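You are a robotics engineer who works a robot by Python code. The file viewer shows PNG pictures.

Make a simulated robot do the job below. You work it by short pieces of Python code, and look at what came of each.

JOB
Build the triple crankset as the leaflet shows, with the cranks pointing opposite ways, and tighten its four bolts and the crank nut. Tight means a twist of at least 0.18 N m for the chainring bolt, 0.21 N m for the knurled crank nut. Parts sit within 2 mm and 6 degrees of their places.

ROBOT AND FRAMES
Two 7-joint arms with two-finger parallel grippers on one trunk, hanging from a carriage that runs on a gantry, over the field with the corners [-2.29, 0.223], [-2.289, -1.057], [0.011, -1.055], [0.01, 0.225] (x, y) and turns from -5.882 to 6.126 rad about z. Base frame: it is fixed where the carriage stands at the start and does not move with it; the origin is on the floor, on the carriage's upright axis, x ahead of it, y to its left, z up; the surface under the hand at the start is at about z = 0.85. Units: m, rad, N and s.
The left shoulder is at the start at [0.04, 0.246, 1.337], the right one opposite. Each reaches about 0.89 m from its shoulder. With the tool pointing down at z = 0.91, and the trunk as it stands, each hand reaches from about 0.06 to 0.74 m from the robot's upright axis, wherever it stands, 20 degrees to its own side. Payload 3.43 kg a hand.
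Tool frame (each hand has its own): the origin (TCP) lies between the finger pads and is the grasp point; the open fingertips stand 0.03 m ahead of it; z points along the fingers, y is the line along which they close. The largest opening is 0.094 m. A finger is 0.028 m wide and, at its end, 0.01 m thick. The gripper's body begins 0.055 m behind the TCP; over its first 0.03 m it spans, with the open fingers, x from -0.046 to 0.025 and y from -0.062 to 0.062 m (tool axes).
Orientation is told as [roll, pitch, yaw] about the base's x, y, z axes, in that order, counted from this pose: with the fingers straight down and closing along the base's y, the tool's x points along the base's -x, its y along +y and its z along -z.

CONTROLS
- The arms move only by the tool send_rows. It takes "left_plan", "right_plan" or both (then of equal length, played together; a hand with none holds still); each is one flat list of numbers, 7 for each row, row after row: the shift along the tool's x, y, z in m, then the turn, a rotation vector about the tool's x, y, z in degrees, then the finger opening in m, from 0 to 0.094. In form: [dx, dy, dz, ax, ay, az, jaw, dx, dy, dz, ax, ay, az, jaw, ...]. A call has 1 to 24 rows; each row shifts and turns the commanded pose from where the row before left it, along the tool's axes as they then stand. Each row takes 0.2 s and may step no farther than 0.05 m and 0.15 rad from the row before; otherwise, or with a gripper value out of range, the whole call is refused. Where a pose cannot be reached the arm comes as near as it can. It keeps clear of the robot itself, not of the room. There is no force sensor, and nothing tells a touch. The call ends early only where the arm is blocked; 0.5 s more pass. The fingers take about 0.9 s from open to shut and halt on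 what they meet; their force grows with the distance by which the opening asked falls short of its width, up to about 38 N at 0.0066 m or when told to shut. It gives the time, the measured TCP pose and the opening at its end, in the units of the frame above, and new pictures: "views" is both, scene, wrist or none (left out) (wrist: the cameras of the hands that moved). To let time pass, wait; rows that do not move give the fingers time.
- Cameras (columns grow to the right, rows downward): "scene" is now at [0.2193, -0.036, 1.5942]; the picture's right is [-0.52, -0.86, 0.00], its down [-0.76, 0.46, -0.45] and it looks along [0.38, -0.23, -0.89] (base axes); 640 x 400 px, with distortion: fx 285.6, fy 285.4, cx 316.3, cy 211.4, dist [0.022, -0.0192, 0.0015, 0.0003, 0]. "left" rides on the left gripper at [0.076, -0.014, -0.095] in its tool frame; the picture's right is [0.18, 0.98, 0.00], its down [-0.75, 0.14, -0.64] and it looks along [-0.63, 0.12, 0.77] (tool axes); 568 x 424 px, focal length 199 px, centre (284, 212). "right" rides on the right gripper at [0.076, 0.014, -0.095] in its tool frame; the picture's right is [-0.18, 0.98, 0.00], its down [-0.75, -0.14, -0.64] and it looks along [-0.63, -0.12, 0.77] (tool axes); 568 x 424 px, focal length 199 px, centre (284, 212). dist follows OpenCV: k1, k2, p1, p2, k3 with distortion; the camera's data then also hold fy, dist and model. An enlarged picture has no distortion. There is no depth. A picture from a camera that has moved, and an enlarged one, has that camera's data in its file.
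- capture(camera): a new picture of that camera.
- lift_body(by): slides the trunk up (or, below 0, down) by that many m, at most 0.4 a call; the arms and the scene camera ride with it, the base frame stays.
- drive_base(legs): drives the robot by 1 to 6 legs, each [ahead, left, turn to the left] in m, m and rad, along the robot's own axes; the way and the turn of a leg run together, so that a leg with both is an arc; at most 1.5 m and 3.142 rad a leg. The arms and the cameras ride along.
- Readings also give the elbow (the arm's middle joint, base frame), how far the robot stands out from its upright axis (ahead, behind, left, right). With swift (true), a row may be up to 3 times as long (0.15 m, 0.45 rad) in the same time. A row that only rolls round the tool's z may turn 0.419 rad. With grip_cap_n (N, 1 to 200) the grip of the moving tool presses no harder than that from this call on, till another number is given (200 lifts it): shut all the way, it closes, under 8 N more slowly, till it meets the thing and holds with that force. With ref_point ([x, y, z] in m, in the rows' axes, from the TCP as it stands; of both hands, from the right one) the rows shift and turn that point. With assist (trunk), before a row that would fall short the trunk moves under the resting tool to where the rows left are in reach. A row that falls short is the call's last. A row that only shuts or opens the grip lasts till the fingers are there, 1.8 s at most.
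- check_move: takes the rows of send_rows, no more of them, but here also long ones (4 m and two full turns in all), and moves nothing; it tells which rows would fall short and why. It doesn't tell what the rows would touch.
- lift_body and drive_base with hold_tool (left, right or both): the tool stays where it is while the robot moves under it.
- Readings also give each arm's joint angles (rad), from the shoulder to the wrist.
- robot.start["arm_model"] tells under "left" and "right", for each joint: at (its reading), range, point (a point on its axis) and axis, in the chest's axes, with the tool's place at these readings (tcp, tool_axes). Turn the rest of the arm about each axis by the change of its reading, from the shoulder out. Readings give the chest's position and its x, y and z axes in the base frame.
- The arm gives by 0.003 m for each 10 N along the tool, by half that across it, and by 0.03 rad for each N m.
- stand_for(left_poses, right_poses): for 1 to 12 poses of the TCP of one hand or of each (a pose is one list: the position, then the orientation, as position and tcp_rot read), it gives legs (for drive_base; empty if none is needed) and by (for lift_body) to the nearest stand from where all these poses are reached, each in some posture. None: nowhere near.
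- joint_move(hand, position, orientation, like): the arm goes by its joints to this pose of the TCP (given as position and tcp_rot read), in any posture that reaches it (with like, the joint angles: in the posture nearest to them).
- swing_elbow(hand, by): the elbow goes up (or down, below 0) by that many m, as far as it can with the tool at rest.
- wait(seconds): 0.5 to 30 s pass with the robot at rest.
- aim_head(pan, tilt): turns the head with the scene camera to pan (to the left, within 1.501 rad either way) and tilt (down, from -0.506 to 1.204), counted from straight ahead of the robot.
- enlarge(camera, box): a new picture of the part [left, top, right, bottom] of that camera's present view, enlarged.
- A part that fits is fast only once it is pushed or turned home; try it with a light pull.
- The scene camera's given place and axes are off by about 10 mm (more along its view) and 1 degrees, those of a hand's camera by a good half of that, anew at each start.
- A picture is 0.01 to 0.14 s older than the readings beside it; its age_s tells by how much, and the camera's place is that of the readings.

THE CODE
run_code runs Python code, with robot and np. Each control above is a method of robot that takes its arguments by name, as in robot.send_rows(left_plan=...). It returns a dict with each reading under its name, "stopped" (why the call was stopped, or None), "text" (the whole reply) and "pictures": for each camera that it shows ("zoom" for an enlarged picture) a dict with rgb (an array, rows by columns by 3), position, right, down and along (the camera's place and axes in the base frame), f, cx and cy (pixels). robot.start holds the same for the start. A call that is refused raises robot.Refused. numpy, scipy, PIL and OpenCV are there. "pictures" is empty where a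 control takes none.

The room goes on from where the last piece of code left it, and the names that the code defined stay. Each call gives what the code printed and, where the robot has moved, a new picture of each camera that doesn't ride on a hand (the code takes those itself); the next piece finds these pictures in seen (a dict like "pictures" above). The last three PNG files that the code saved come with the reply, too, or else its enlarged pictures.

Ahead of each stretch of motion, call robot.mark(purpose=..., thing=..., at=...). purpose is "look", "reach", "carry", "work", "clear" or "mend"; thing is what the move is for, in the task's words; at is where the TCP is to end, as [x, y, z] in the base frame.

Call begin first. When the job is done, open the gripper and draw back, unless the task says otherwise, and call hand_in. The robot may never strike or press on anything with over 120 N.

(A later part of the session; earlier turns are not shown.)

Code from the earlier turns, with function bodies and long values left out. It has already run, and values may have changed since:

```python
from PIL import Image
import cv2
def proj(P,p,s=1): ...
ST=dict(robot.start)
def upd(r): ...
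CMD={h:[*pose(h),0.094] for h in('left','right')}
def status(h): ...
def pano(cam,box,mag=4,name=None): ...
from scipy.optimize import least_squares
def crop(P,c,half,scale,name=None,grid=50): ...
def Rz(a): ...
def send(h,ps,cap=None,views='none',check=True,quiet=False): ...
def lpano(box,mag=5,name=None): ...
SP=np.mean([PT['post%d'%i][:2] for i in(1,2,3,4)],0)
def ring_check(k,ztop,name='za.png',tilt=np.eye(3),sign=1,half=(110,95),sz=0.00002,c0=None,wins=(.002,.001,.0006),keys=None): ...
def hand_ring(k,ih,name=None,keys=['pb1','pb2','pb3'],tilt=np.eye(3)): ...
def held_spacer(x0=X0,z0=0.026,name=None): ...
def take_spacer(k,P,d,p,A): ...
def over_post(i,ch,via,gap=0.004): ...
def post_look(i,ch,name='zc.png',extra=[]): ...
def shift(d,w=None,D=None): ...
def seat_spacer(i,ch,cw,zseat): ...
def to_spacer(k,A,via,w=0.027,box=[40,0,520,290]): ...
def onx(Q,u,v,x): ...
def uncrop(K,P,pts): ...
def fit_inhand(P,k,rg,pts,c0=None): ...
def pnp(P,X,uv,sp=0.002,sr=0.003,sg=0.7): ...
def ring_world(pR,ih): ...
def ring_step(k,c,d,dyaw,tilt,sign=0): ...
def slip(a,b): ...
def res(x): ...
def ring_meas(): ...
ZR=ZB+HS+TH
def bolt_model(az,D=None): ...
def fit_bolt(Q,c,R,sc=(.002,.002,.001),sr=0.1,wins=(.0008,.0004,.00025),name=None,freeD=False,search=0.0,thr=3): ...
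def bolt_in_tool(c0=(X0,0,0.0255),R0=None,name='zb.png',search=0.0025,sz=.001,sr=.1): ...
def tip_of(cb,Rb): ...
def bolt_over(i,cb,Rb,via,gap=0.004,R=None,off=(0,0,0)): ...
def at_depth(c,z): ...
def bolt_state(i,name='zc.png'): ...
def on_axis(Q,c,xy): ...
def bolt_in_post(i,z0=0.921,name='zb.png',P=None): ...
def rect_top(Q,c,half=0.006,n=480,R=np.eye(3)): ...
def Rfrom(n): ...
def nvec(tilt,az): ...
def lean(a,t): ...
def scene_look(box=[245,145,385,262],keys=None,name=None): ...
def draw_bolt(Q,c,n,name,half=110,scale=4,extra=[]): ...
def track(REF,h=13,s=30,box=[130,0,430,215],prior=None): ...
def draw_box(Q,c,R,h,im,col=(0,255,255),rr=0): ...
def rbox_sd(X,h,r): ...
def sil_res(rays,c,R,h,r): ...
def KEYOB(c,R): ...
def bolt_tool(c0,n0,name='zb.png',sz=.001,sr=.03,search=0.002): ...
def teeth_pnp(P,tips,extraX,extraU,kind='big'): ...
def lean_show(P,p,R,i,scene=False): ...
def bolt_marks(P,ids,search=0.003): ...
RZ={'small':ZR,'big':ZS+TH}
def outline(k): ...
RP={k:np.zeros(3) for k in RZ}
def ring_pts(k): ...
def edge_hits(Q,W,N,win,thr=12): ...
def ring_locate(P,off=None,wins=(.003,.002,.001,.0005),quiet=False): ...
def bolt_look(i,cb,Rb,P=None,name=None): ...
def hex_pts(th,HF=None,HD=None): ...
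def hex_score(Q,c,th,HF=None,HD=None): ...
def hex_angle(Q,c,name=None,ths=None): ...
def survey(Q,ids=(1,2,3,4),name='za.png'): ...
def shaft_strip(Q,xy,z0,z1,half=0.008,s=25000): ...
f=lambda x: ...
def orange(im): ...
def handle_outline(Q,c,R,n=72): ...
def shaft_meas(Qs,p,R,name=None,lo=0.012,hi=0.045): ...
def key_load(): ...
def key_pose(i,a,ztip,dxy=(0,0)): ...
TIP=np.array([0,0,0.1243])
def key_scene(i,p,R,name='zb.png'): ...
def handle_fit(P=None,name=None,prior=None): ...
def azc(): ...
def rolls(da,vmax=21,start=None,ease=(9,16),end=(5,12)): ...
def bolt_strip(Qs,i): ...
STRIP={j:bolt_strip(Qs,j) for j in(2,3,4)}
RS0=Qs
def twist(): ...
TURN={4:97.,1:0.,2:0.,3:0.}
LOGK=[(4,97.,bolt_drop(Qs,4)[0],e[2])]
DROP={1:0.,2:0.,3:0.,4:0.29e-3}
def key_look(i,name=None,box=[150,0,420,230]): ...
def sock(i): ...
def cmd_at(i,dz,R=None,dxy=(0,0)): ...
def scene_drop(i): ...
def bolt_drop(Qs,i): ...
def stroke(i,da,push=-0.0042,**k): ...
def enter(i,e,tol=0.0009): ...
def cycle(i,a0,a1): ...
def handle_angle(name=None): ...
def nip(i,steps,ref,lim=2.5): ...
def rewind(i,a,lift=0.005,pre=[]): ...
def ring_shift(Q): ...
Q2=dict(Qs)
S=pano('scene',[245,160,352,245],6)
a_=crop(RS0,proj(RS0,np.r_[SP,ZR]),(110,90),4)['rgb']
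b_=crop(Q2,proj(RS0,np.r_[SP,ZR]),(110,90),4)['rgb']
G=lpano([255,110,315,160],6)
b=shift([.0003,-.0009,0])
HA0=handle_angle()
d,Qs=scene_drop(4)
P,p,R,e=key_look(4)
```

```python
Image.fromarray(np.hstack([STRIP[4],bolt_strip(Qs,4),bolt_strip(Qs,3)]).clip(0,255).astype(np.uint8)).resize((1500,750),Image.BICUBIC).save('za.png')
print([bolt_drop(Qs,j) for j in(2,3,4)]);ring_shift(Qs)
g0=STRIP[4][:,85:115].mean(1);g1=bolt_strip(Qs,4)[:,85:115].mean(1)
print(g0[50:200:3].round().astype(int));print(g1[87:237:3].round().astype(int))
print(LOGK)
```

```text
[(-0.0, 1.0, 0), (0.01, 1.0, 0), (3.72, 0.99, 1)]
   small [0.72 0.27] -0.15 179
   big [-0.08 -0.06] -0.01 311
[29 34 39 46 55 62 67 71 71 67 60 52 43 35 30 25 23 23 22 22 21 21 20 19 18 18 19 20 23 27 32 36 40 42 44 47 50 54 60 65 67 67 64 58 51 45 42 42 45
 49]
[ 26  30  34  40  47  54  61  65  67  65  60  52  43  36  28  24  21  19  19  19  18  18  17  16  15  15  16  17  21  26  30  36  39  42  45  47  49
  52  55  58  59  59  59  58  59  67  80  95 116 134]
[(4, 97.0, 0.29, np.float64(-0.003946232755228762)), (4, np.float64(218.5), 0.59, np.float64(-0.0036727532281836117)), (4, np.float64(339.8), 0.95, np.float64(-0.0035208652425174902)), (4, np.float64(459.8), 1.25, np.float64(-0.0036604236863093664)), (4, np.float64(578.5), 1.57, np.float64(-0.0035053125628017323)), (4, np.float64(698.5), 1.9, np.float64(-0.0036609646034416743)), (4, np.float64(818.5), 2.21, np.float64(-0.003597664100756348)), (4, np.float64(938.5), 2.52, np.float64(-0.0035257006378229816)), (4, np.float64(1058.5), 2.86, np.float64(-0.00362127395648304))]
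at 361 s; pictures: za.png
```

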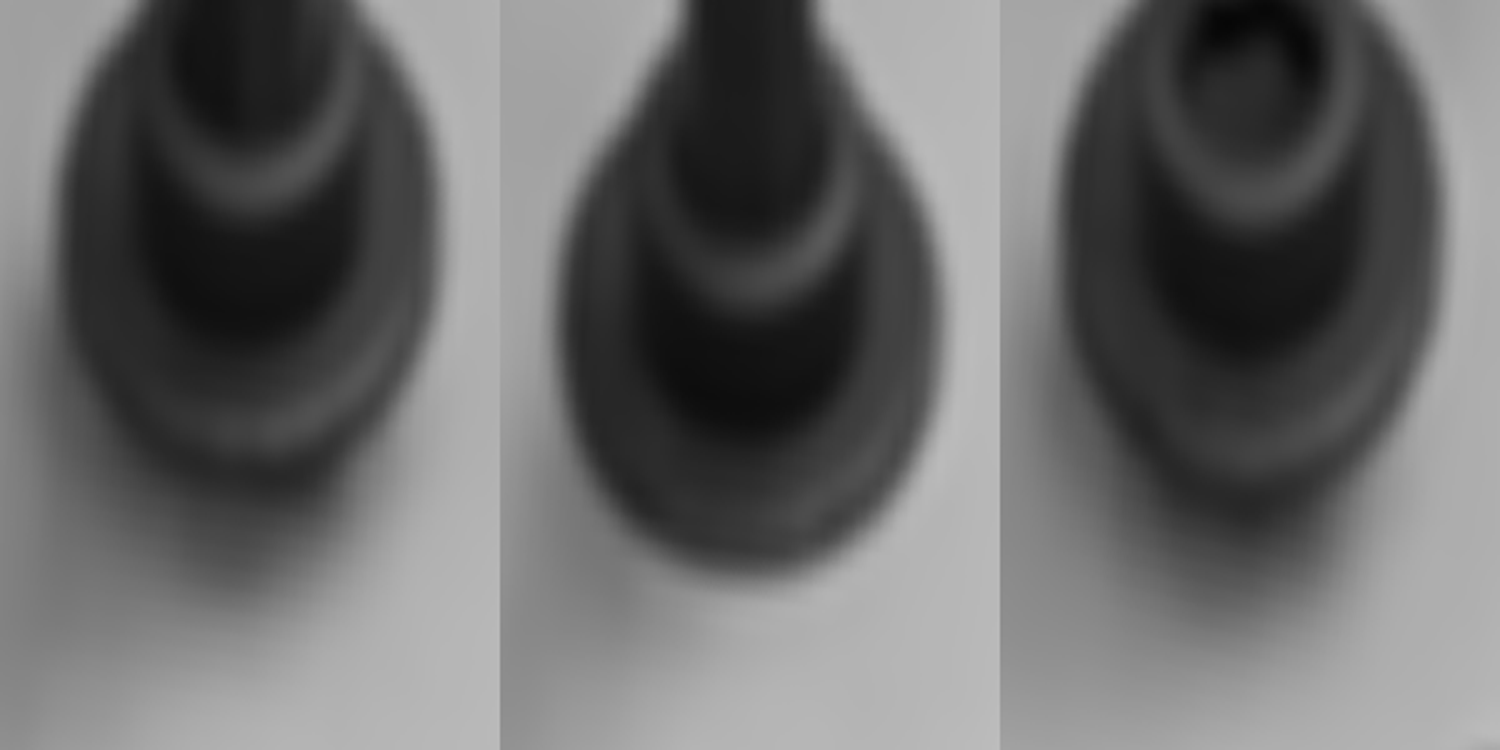

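```python
import inspect
status('left')
P,p,R,e=key_look(4,'za.png')
d,Qs=scene_drop(4);print(d)
Image.fromarray(Qs['rgb']).save('zb.png')
print(handle_angle('zc.png'))
```

```text
left t 361.4 pos [ 0.6521 -0.1874  1.037 ] rpy deg [  0.1  -0.1 166.6] w 0.0177 | err mm [3.6 0.1 0. ] deg [-0.04  0.07  0.12] q [0.075, 2.201, -0.962, 1.941, -0.585, 0.33, -0.644] stop None
  tip - socket mm [-0.7  -0.14 -2.69] az -13.4 cmd-tip [-1.3 -0.4 -1.6] t 361.4
(3.71, 0.99, 1)
-0.20462778397529277
at 361 s; pictures: za.png, zb.png, zc.png
```

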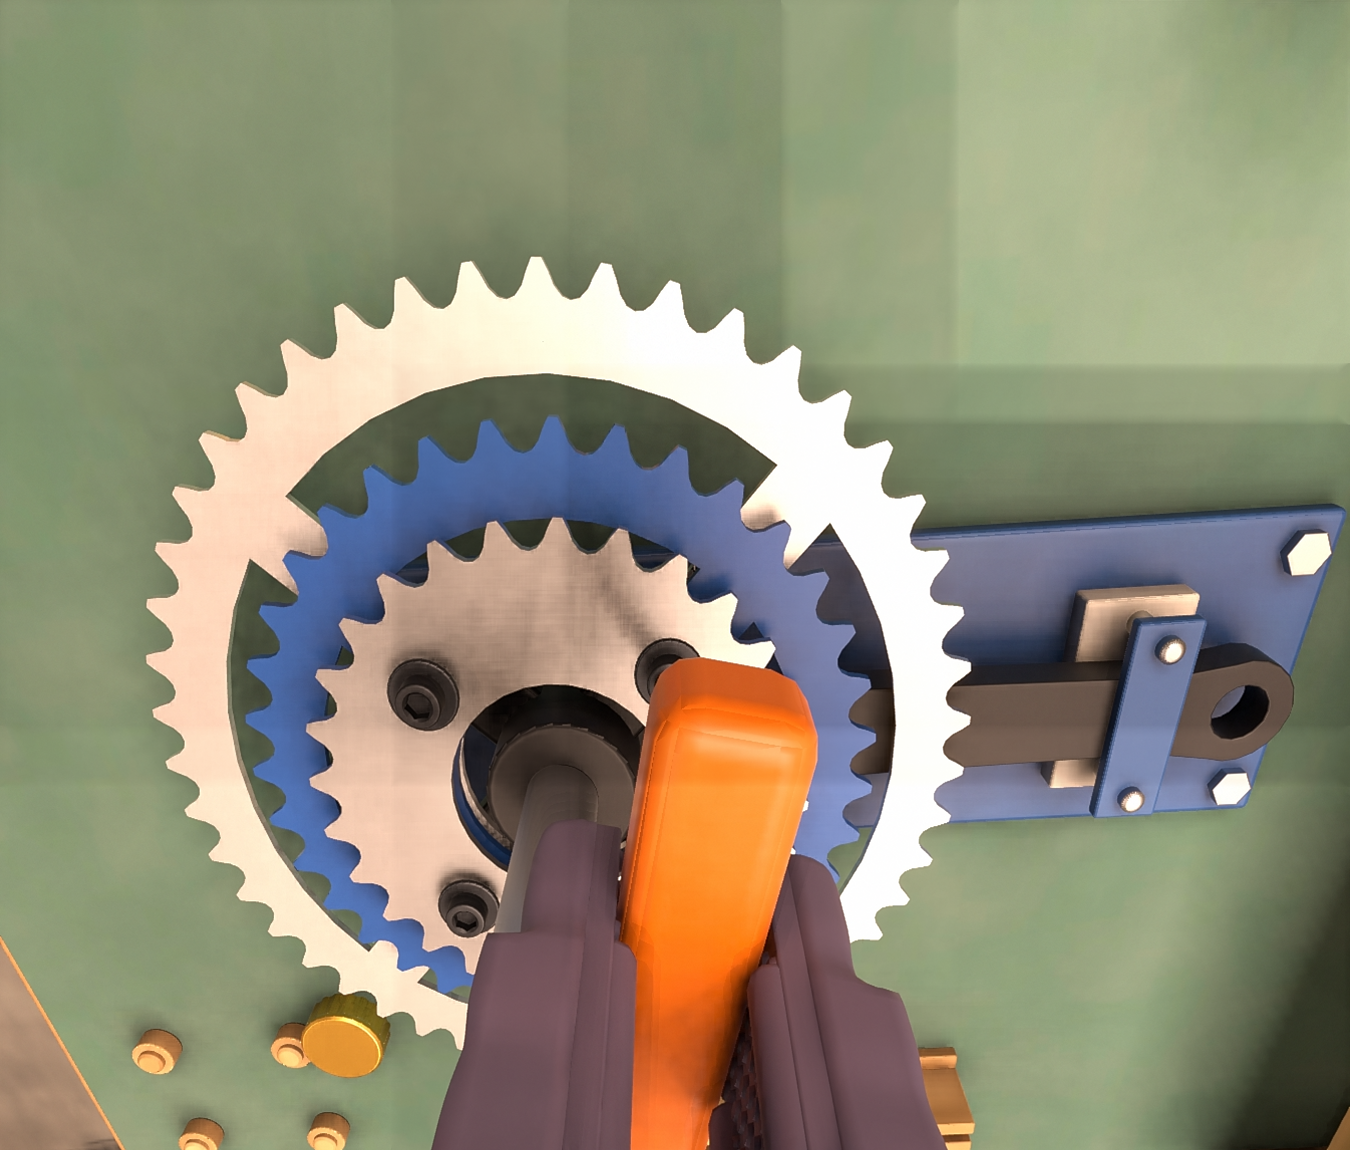

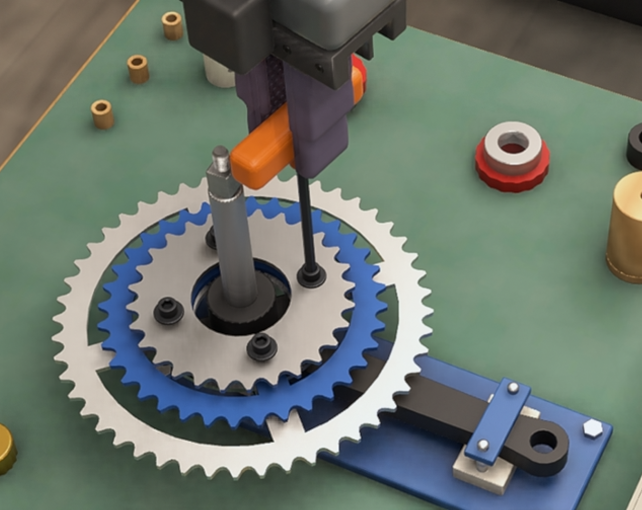

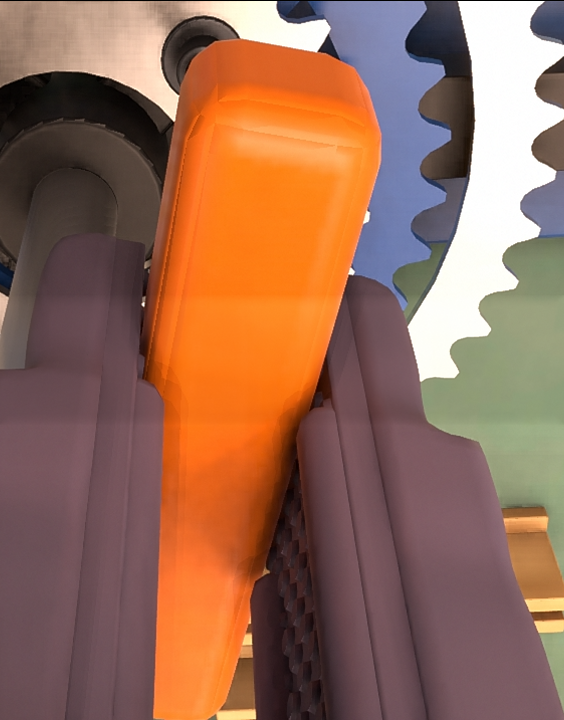

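```python
DROP[4]=0.00375
robot.mark(purpose='work',thing='chainring bolt',at=[float(v) for v in CMD['left'][0]])
P,p,R,e=rewind(4,108.5)
Qs=key_scene(4,p,R,'zb.png');Image.fromarray(Qs['rgb']).save('za.png')
```

```text
tip - socket mm [0.25 0.46 1.7 ] az 108.6 cmd-tip [-2.6 -0.6 -1.2] t 364.0
  scene off [ 1.2  1.7 -2.2  0.7 -0.5  0.4] edges 437
  shaft lateral -0.75 mm (n 120) along [ 0.52 -0.85] end -6.00 mm edge 7 el 52
at 364 s; pictures: scene, zb.png, za.png
```

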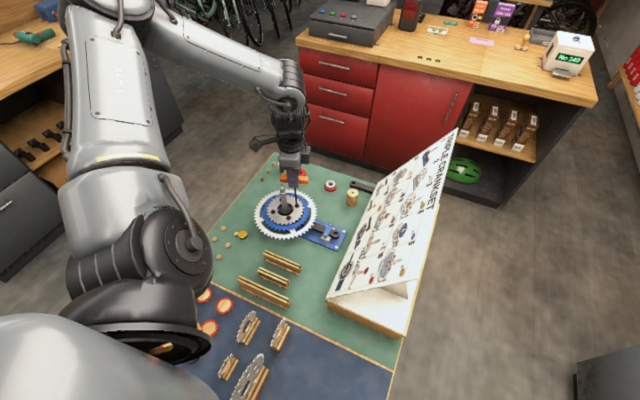

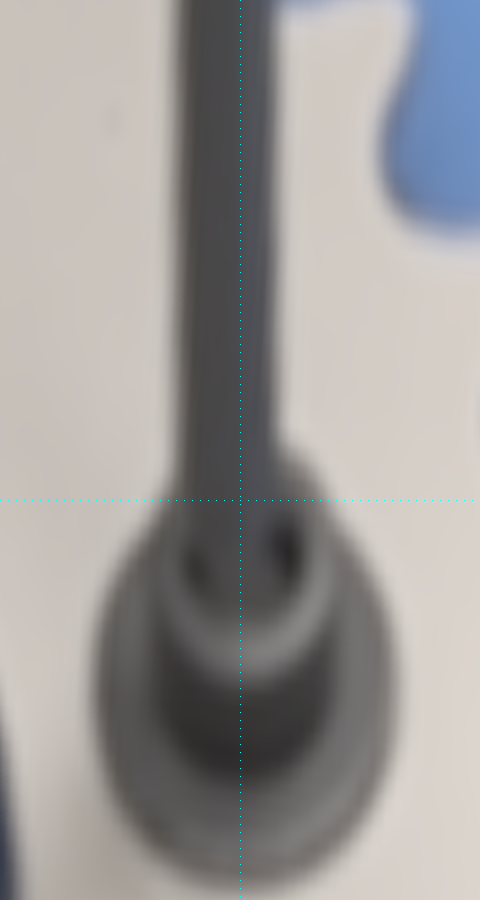

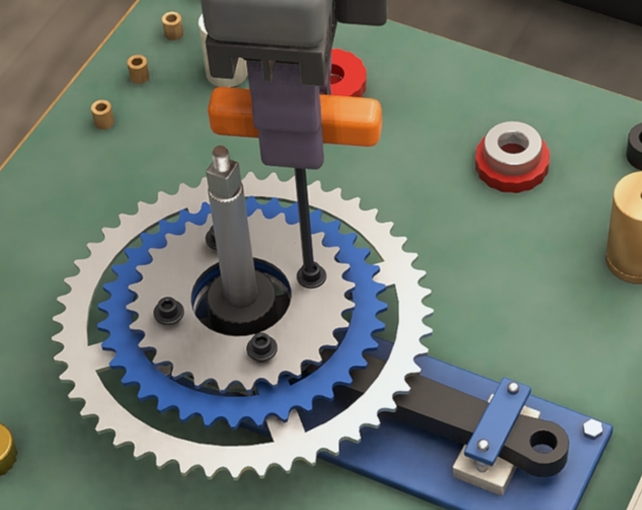

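```python
TIP[0]=0.0006
P,p,R,e=key_look(4)
try:
    P,p,R,e=enter(4,e)
except AssertionError as x: print(x)
Qs=key_scene(4,*key_look(4)[1:3],'zb.png');HA0=handle_angle();print(HA0,twist())
```

```text
tip - socket mm [0.06 1.04 1.71] az 108.6 cmd-tip [-2.6 -0.6 -1.2] t 364.0
  tip - socket mm [ 0.24  0.14 -0.76] az 108.5 cmd-tip [-2.6 -0.4 -3.8] t 365.0
not in
  tip - socket mm [ 0.24  0.14 -0.76] az 108.5 cmd-tip [-2.6 -0.4 -3.8] t 365.0
  scene off [ 1.3  1.9 -2.1  0.4 -0.5  0.3] edges 431
  shaft lateral -0.05 mm (n 120) along [ 0.52 -0.85] end -4.20 mm edge 10 el 52
-0.30694167596293914 -0.06242860663748888
at 365 s; pictures: scene, zb.png
```

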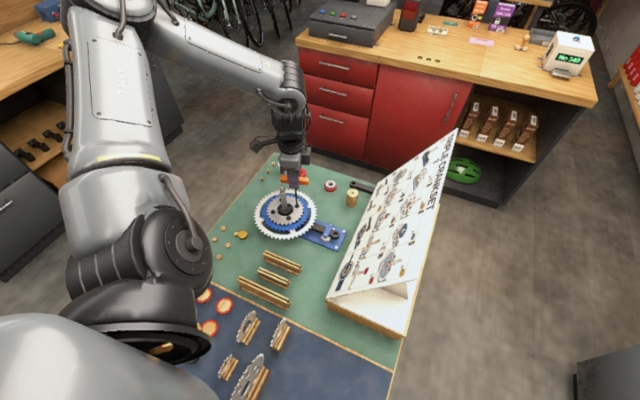

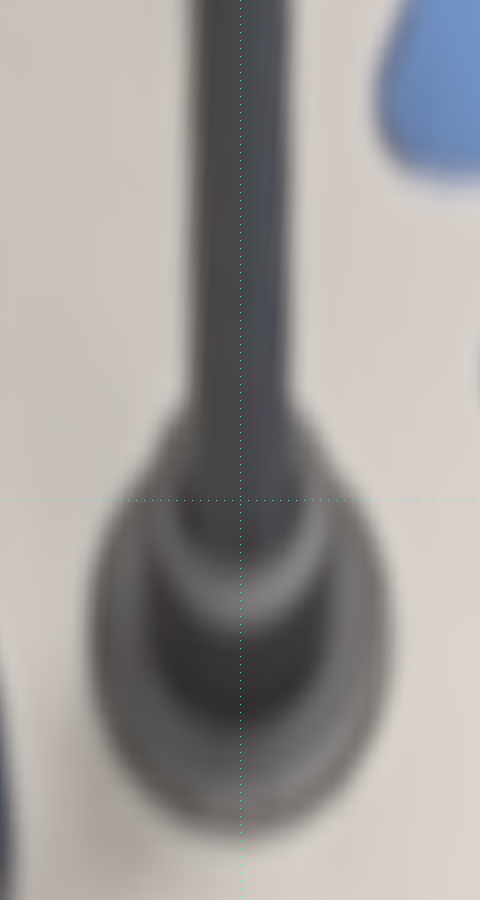

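```python
send('left',rolls(3.5,ease=(2,),end=(1.6,)),quiet=True,check=False)
P,p,R,e=key_look(4);print(twist(),handle_angle())
```

```text
tip - socket mm [ 0.26  0.13 -2.32] az 112.0 cmd-tip [-2.7 -0.4 -2.3] t 365.9
-0.1820919543253058 -0.20462778397529277
at 366 s; pictures: scene, 2617_zoom.png, 2618_zoom.png, 2619_zoom.png
```

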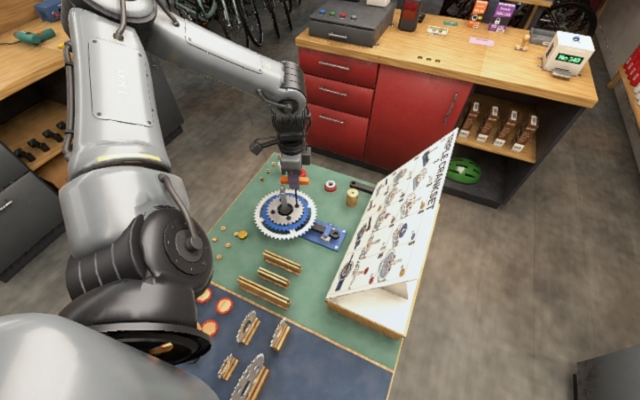

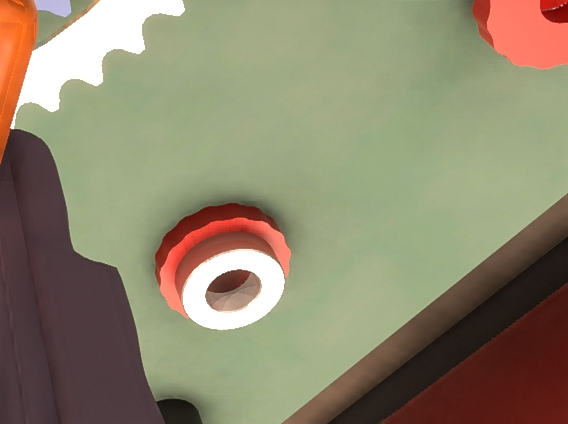

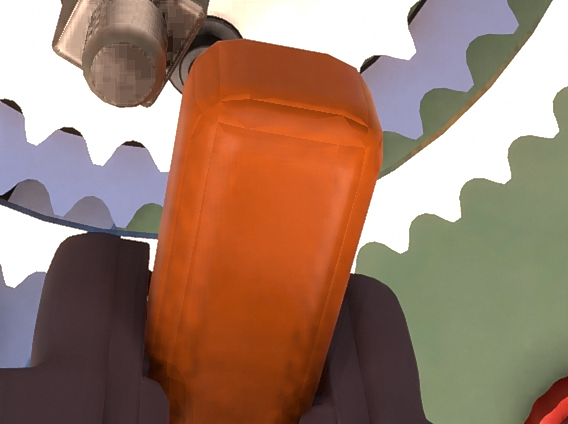

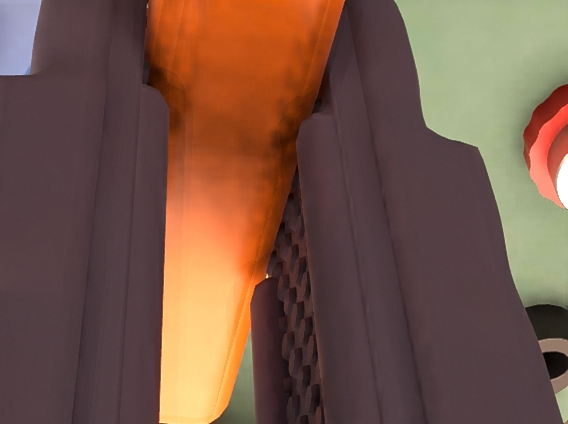

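```python
TURN[4]-=5.7;HA0=-0.2
r=nip(4,[14,12],HA0);print(r);P,p,R,e=key_look(4,'zc.png');print(scene_drop(4)[0]);handle_angle('za.png')
```

```text
az 98 turned 1427 handle -0.00 wrist -0.05 w 0.0176
   az 86 turned 1439 handle -0.11 wrist 0.15 w 0.0176
None
  tip - socket mm [ 0.09 -0.05 -2.97] az 86.2 cmd-tip [-2.3 -0.2 -1.6] t 367.7
(3.82, 0.99, 0)
at 368 s; pictures: scene, zc.png, za.png
```

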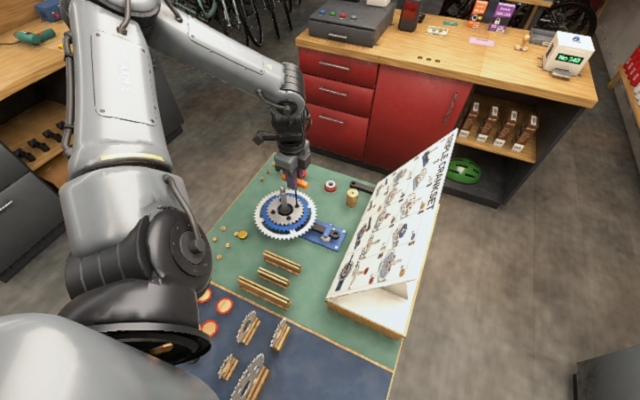

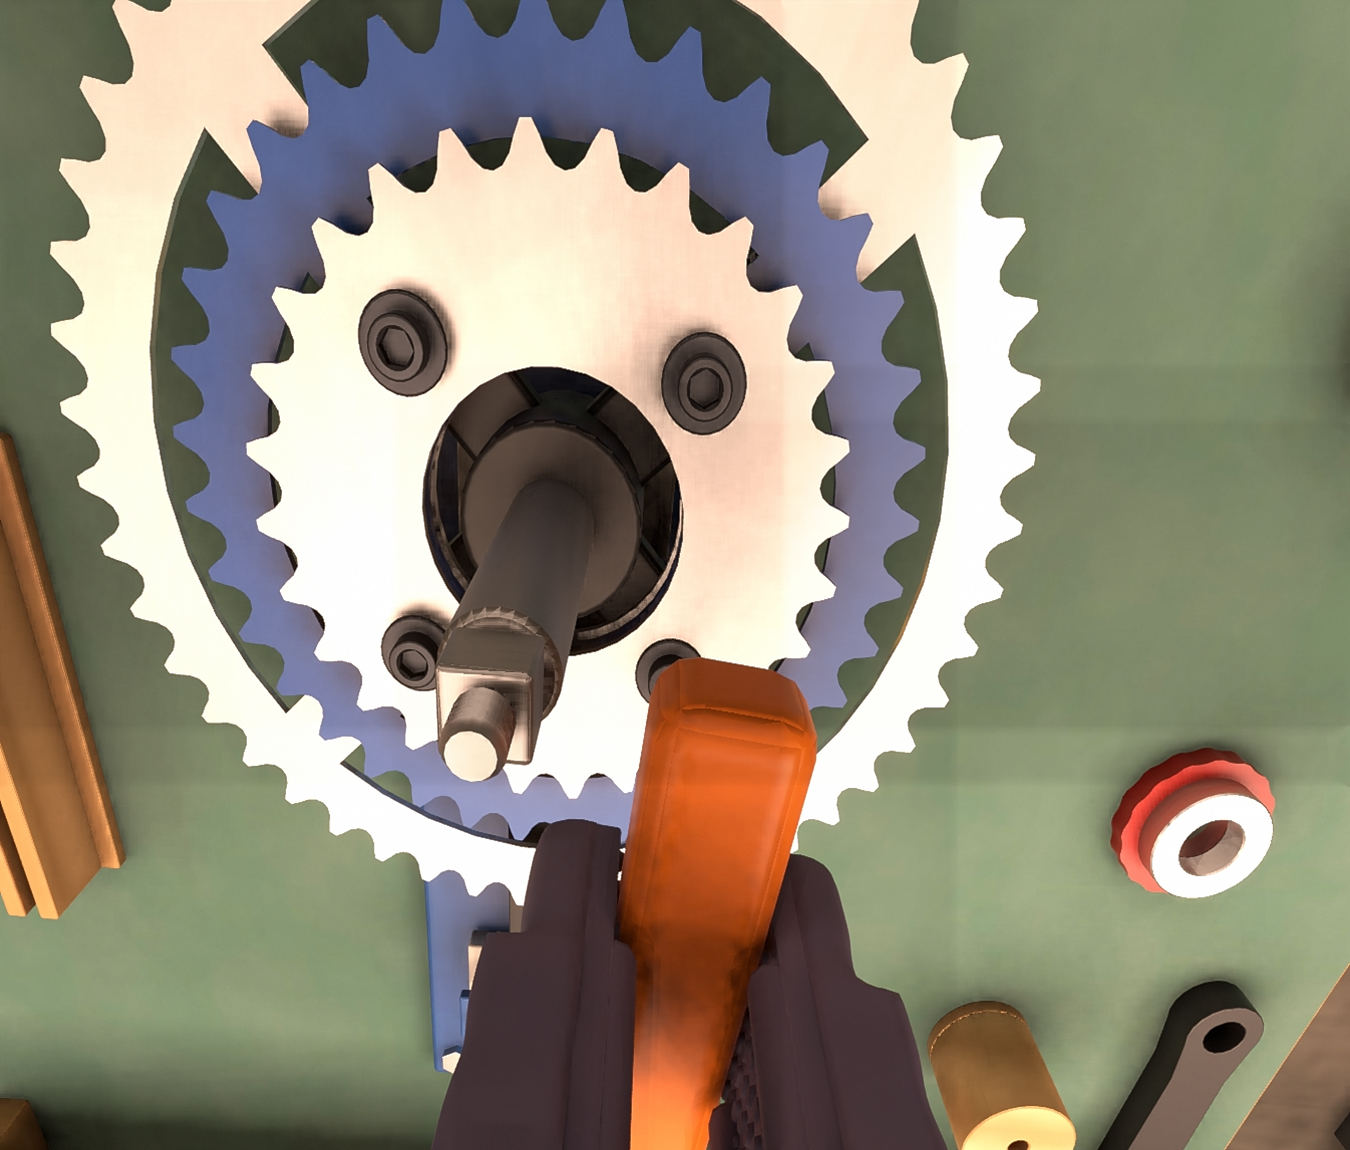

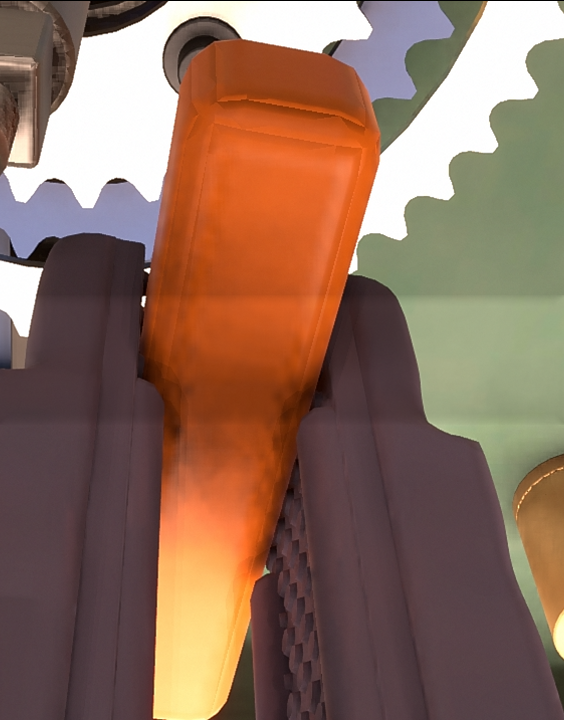

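```python
r=nip(4,[20,20],HA0);print(r);P,p,R,e=key_look(4);print(scene_drop(4)[0]);handle_angle('za.png')
```

```text
az 66 turned 1459 handle -0.21 wrist 0.10 w 0.0176
   az 46 turned 1479 handle -0.21 wrist -0.01 w 0.0176
None
  tip - socket mm [ 0.16 -0.19 -2.97] az 46.1 cmd-tip [-1.9 -0.2 -1.4] t 369.6
(3.89, 0.99, 0)
at 370 s; pictures: scene, za.png
```

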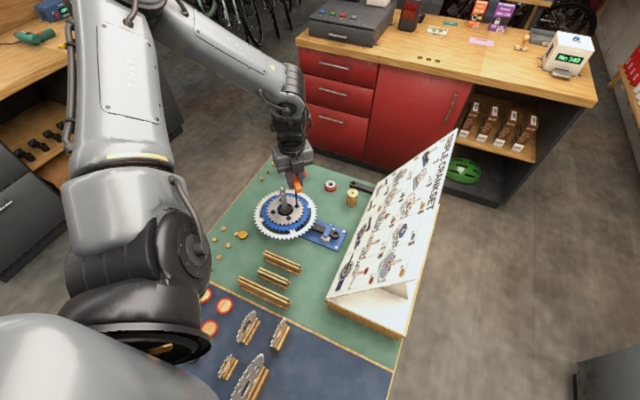

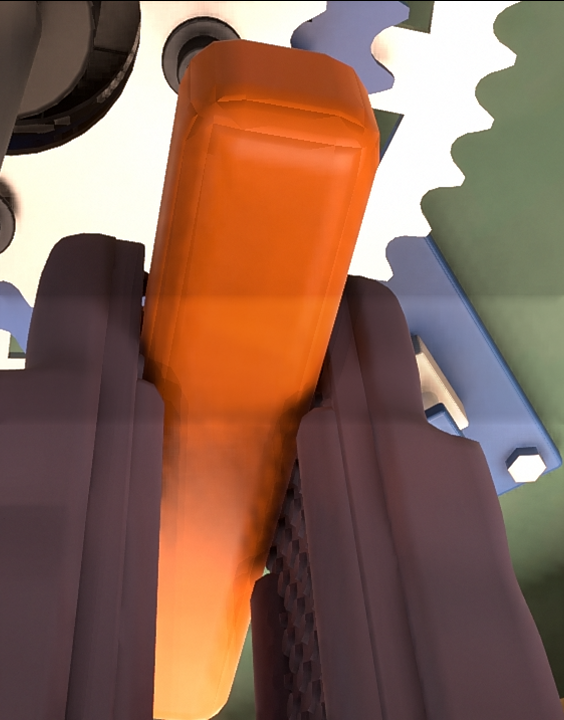

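```python
r=nip(4,[20,20,21],HA0);print(r);P,p,R,e=key_look(4);d,Qs=scene_drop(4);print(d);handle_angle('za.png');Image.fromarray(crop(Qs,proj(Qs,sock(4)),50,8)['rgb']).save('zb.png')
```

```text
az 26 turned 1499 handle -0.41 wrist 0.22 w 0.0176
   az 6 turned 1519 handle -0.62 wrist -0.18 w 0.0176
   az -15 turned 1540 handle -0.72 wrist 0.01 w 0.0176
None
  tip - socket mm [-0.25 -0.28 -3.06] az -15.1 cmd-tip [-1.4 -0.7 -1.2] t 372.4
(3.92, 0.99, 1)
at 372 s; pictures: scene, za.png, zb.png
```

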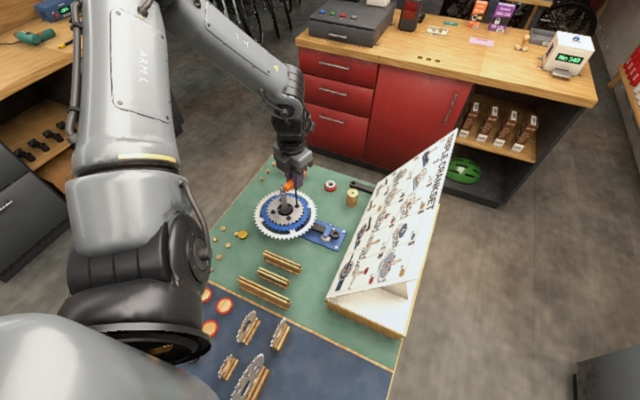

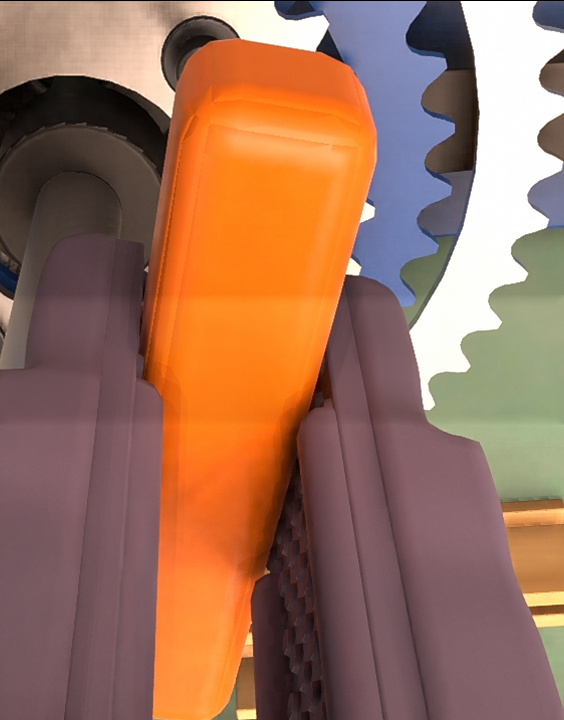

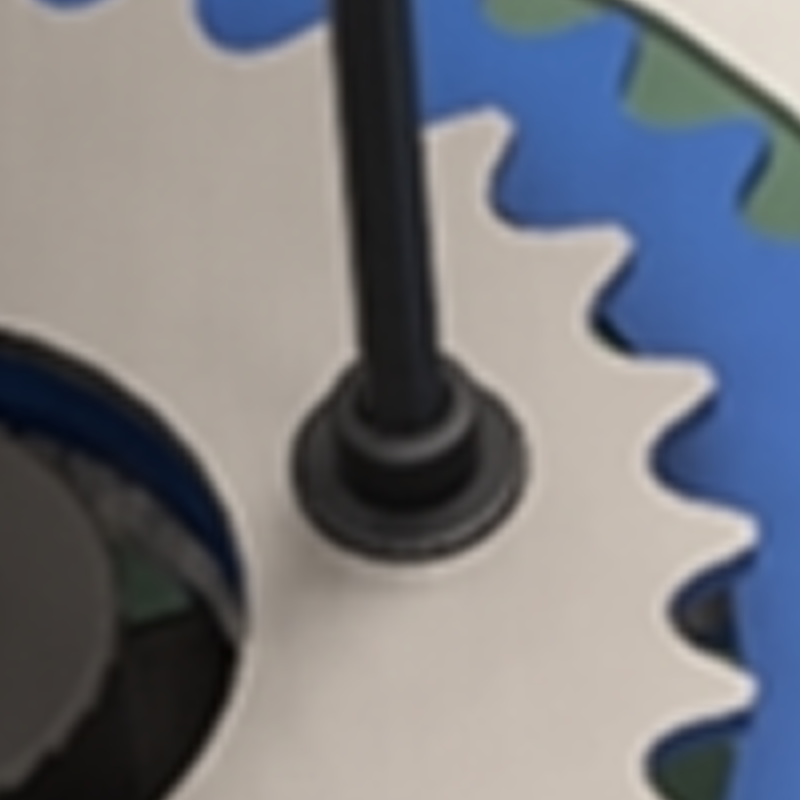

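```python
x0=handle_fit();print(ST['left_joint angles'],ST['left_width'])
send('left',rolls(4,ease=(2.5,),end=(1.6,)),quiet=True,check=False)
print(handle_angle('za.png')-HA0,twist());x1=handle_fit();P,p,R,e=key_look(4);print(ST['left_joint angles'],ST['left_width'],azc())
```

```text
handle in hand mm [ 0.31 -0.46 -0.17] deg [ 0.41  0.66 -0.15] n 30
[0.077, 2.192, -0.958, 1.937, -0.595, 0.328, -0.677] 0.0176
-0.10694167596294091 -0.37854947780163933
  handle in hand mm [ 1.02 -0.32 -0.86] deg [ 0.7   0.49 -0.71] n 33
  tip - socket mm [ 0.01 -0.64 -3.04] az -11.5 cmd-tip [-1.6 -0.3 -1.2] t 373.1
[0.093, 2.189, -0.965, 1.937, -0.602, 0.325, -0.616] 0.0176 -10.999999999999956
at 373 s; pictures: scene, za.png
```

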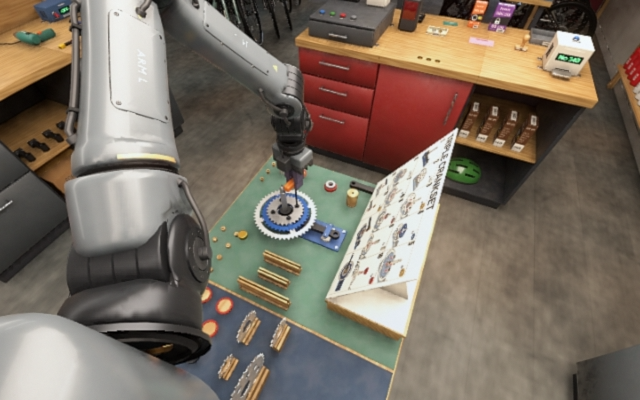

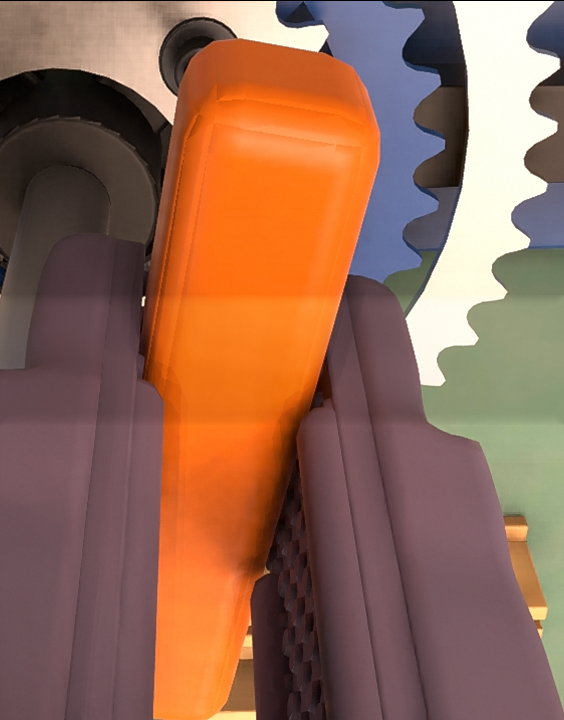

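```python
TURN[4]-=4;DROP[4]=0.0039
P,p,R,e=rewind(4,111.5)
try:
    P,p,R,e=enter(4,e)
except AssertionError as x: print(x)
HA0=handle_angle('za.png');print(HA0,twist(),ST['left_width'])
```

```text
tip - socket mm [-1.18  0.25  0.85] az 111.5 cmd-tip [-2.   0.1 -0.3] t 375.7
  tip - socket mm [ 0.57  0.33 -0.83] az 111.4 cmd-tip [-2.8 -0.5 -3.8] t 376.5
not in
-0.30694167596293914 -0.25493533072024127 0.0171
at 377 s; pictures: scene, za.png
```

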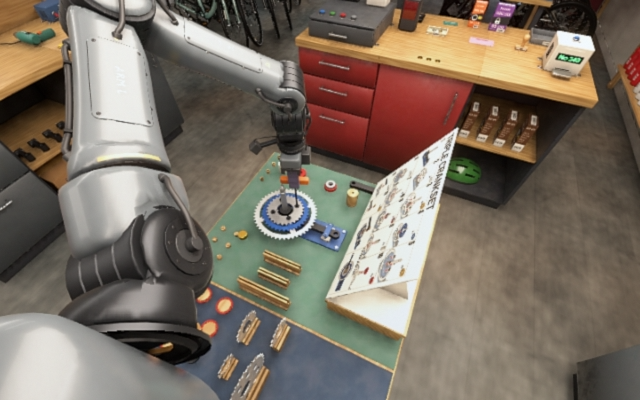

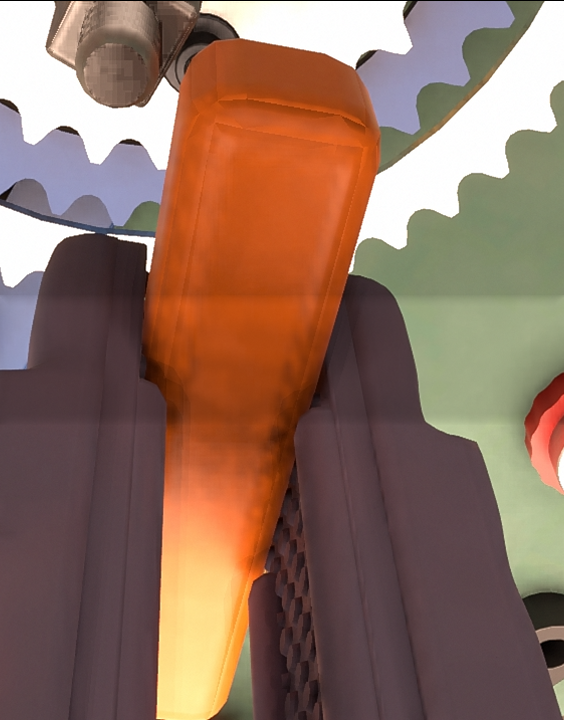

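```python
send('left',rolls(-5,ease=(2.5,),end=(2.6,)),quiet=True,check=False)
P,p,R,e=key_look(4);print(twist(),handle_angle('za.png'))
```

```text
tip - socket mm [ 0.57  0.3  -0.77] az 106.8 cmd-tip [-2.8 -0.4 -3.8] t 377.2
0.1611727711330045 -0.30694167596293914
at 377 s; pictures: scene, za.png
```

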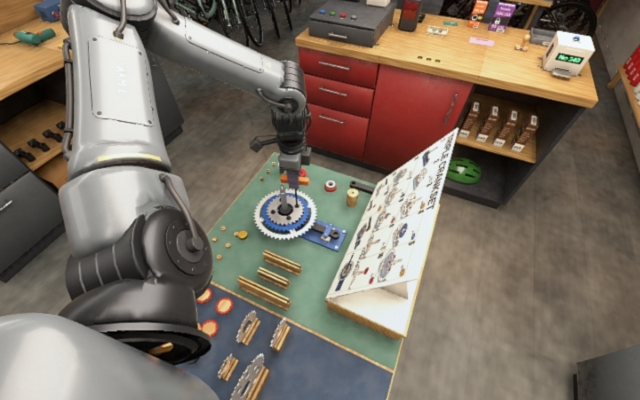

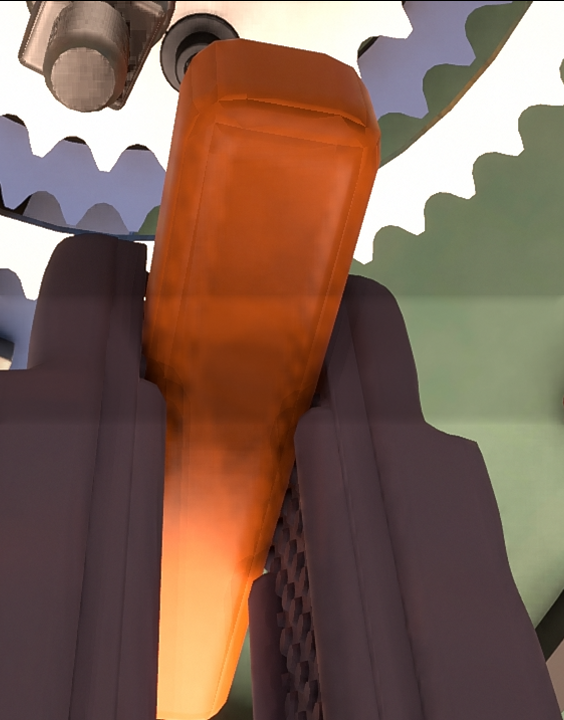

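```python
for a in (72,64,57,50):
    send('left',rolls(a-azc(),vmax=14,ease=(7,),end=(4,)),quiet=True,check=False)
    P,p,R,e=key_look(4);print(twist(),handle_angle('za.png'))
    if e[2]<-.002: break
```

```text
tip - socket mm [ 0.6  -0.01 -0.81] az 72.1 cmd-tip [-2.5 -0.1 -3.8] t 378.3
-0.0026016768795251908 -0.20462778397529277
  tip - socket mm [ 0.45 -0.24 -3.25] az 63.8 cmd-tip [-2.2  0.1 -1.3] t 379.2
-0.13851640203725835 -0.10231389198764639
at 379 s; pictures: scene, za.png
```

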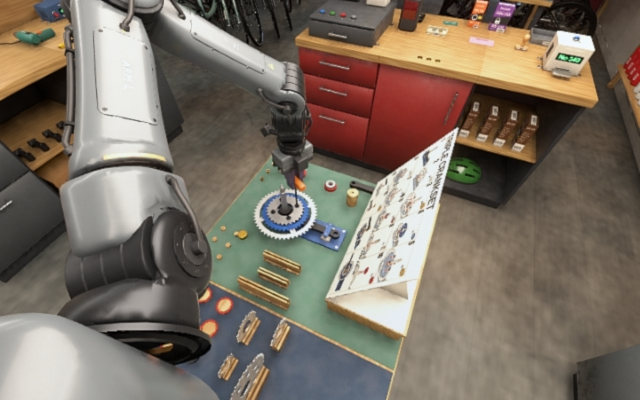

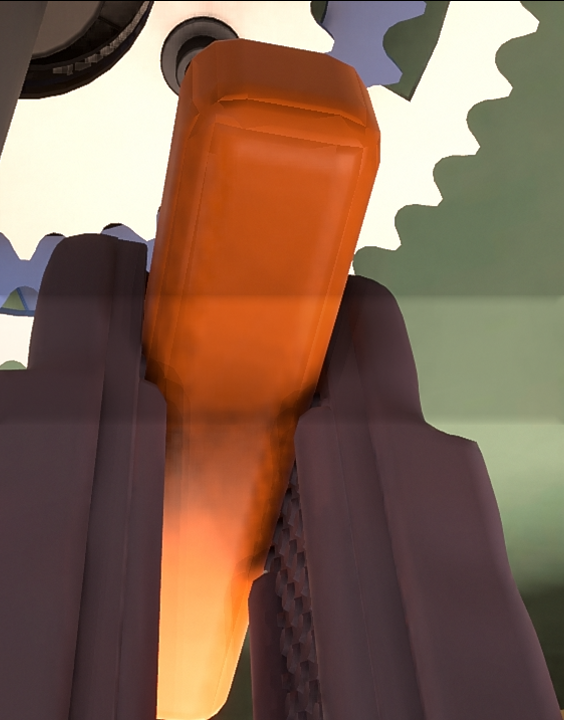

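```python
TURN[4]=1540-19;HA0=-0.15
r=nip(4,[20,10,10],HA0,lim=1.8);print(r);P,p,R,e=key_look(4);d,Qs=scene_drop(4);print(d);handle_angle('za.png')
```

```text
az 44 turned 1541 handle -0.57 wrist 0.44 w 0.0176
   az 34 turned 1551 handle -0.77 wrist 0.53 w 0.0176
   az 24 turned 1561 handle -0.98 wrist -0.02 w 0.0175
None
  tip - socket mm [ 0.2  -0.34 -3.18] az 24.1 cmd-tip [-1.7 -0.1 -1.3] t 381.5
(3.9, 0.99, 1)
at 382 s; pictures: scene, za.png
```

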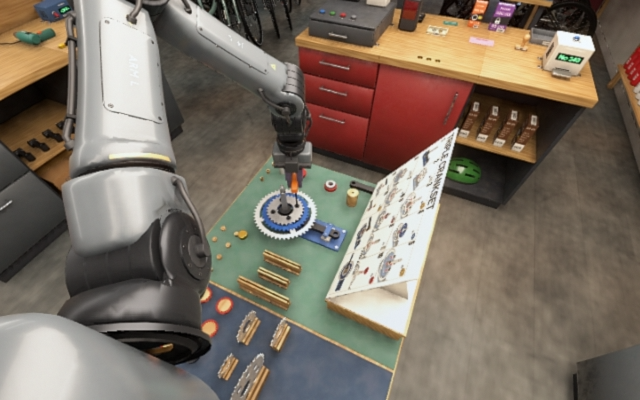

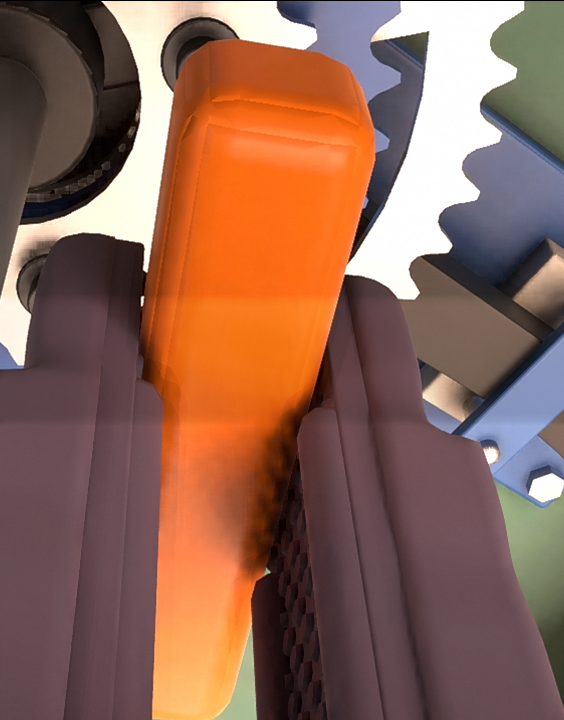

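```python
r=nip(4,[10,10],HA0,lim=1.8);print(r);P,p,R,e=key_look(4);d,Qs=scene_drop(4);print(d);handle_angle('za.png')
```

```text
az 14 turned 1571 handle -1.38 wrist 0.13 w 0.0180
   az 4 turned 1581 handle -4.25 wrist -0.36 w 0.0191
-4.249497355468821
  tip - socket mm [ 0.33 -0.36 -3.21] az 3.6 cmd-tip [-1.8 -0.3 -1.2] t 383.2
(3.95, 0.99, 0)
at 383 s; pictures: scene, za.png
```

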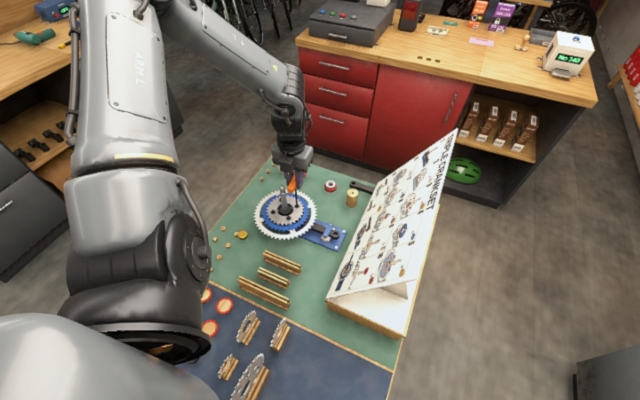

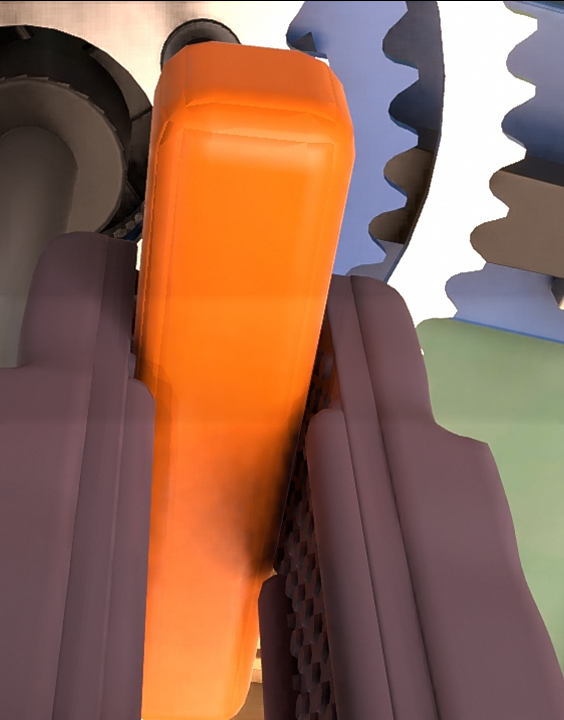

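```python
def nip(i,steps,ref,lim=2.5,cap=13):
    for da in steps:
        send('left',rolls(-da,vmax=16,ease=(9,),end=(5,)),cap=cap,quiet=True,check=False);TURN[i]+=da
        ha=handle_angle('za.png')-ref;print('   az %.0f turned %.0f handle %.2f wrist %.2f w %.4f'%(azc(),TURN[i],ha,twist(),ST['left_width']),ST['left_joint angles'])
        if abs(ha)>lim or abs(twist())>1.3: return ha
    return None
print(ST['left_joint angles'])
r=nip(4,[8,8],HA0,lim=4,cap=20);print(r);P,p,R,e=key_look(4);d,Qs=scene_drop(4);print(d);handle_angle('za.png')
```

```text
[0.126, 2.171, -0.967, 1.932, -0.642, 0.318, -0.37]
   az -4 turned 1589 handle -6.60 wrist -0.04 w 0.0202 [0.103, 2.18, -0.963, 1.934, -0.621, 0.321, -0.496]
-6.6027168711847
  tip - socket mm [ 0.32 -0.36 -3.19] az -4.0 cmd-tip [-1.8 -0.4 -1.2] t 384.1
(3.89, 0.99, 1)
at 384 s; pictures: scene, za.png
```

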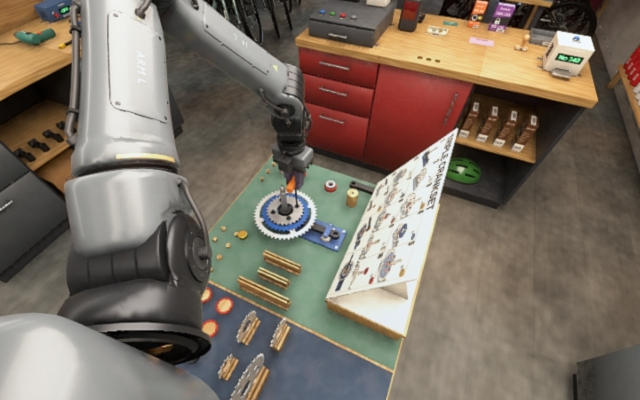

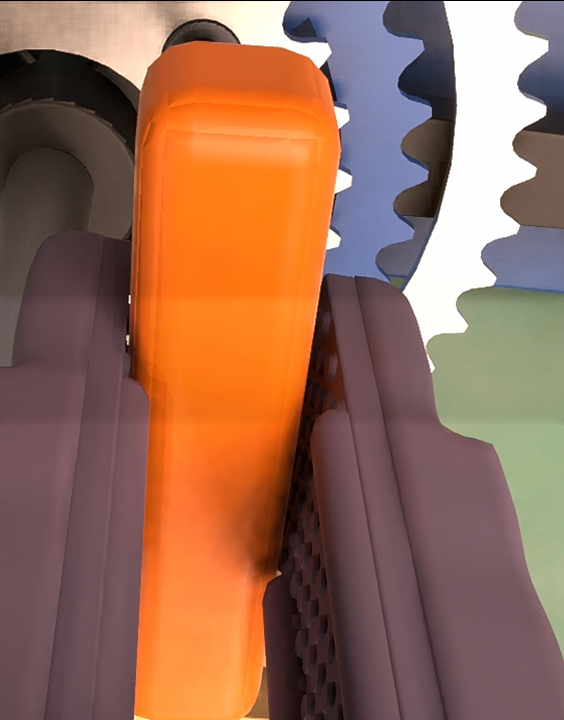

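```python
r=nip(4,[6],HA0,lim=4,cap=20);print(r);P,p,R,e=key_look(4);d,Qs=scene_drop(4);print(d);handle_angle('za.png')
```

```text
az -10 turned 1595 handle -5.68 wrist 0.11 w 0.0202 [0.093, 2.189, -0.967, 1.937, -0.599, 0.323, -0.592]
-5.681891843295877
  tip - socket mm [ 0.57 -0.91 -3.16] az -9.7 cmd-tip [-2.   0.1 -1.3] t 384.8
(3.91, 0.99, 1)
at 385 s; pictures: scene, za.png
```

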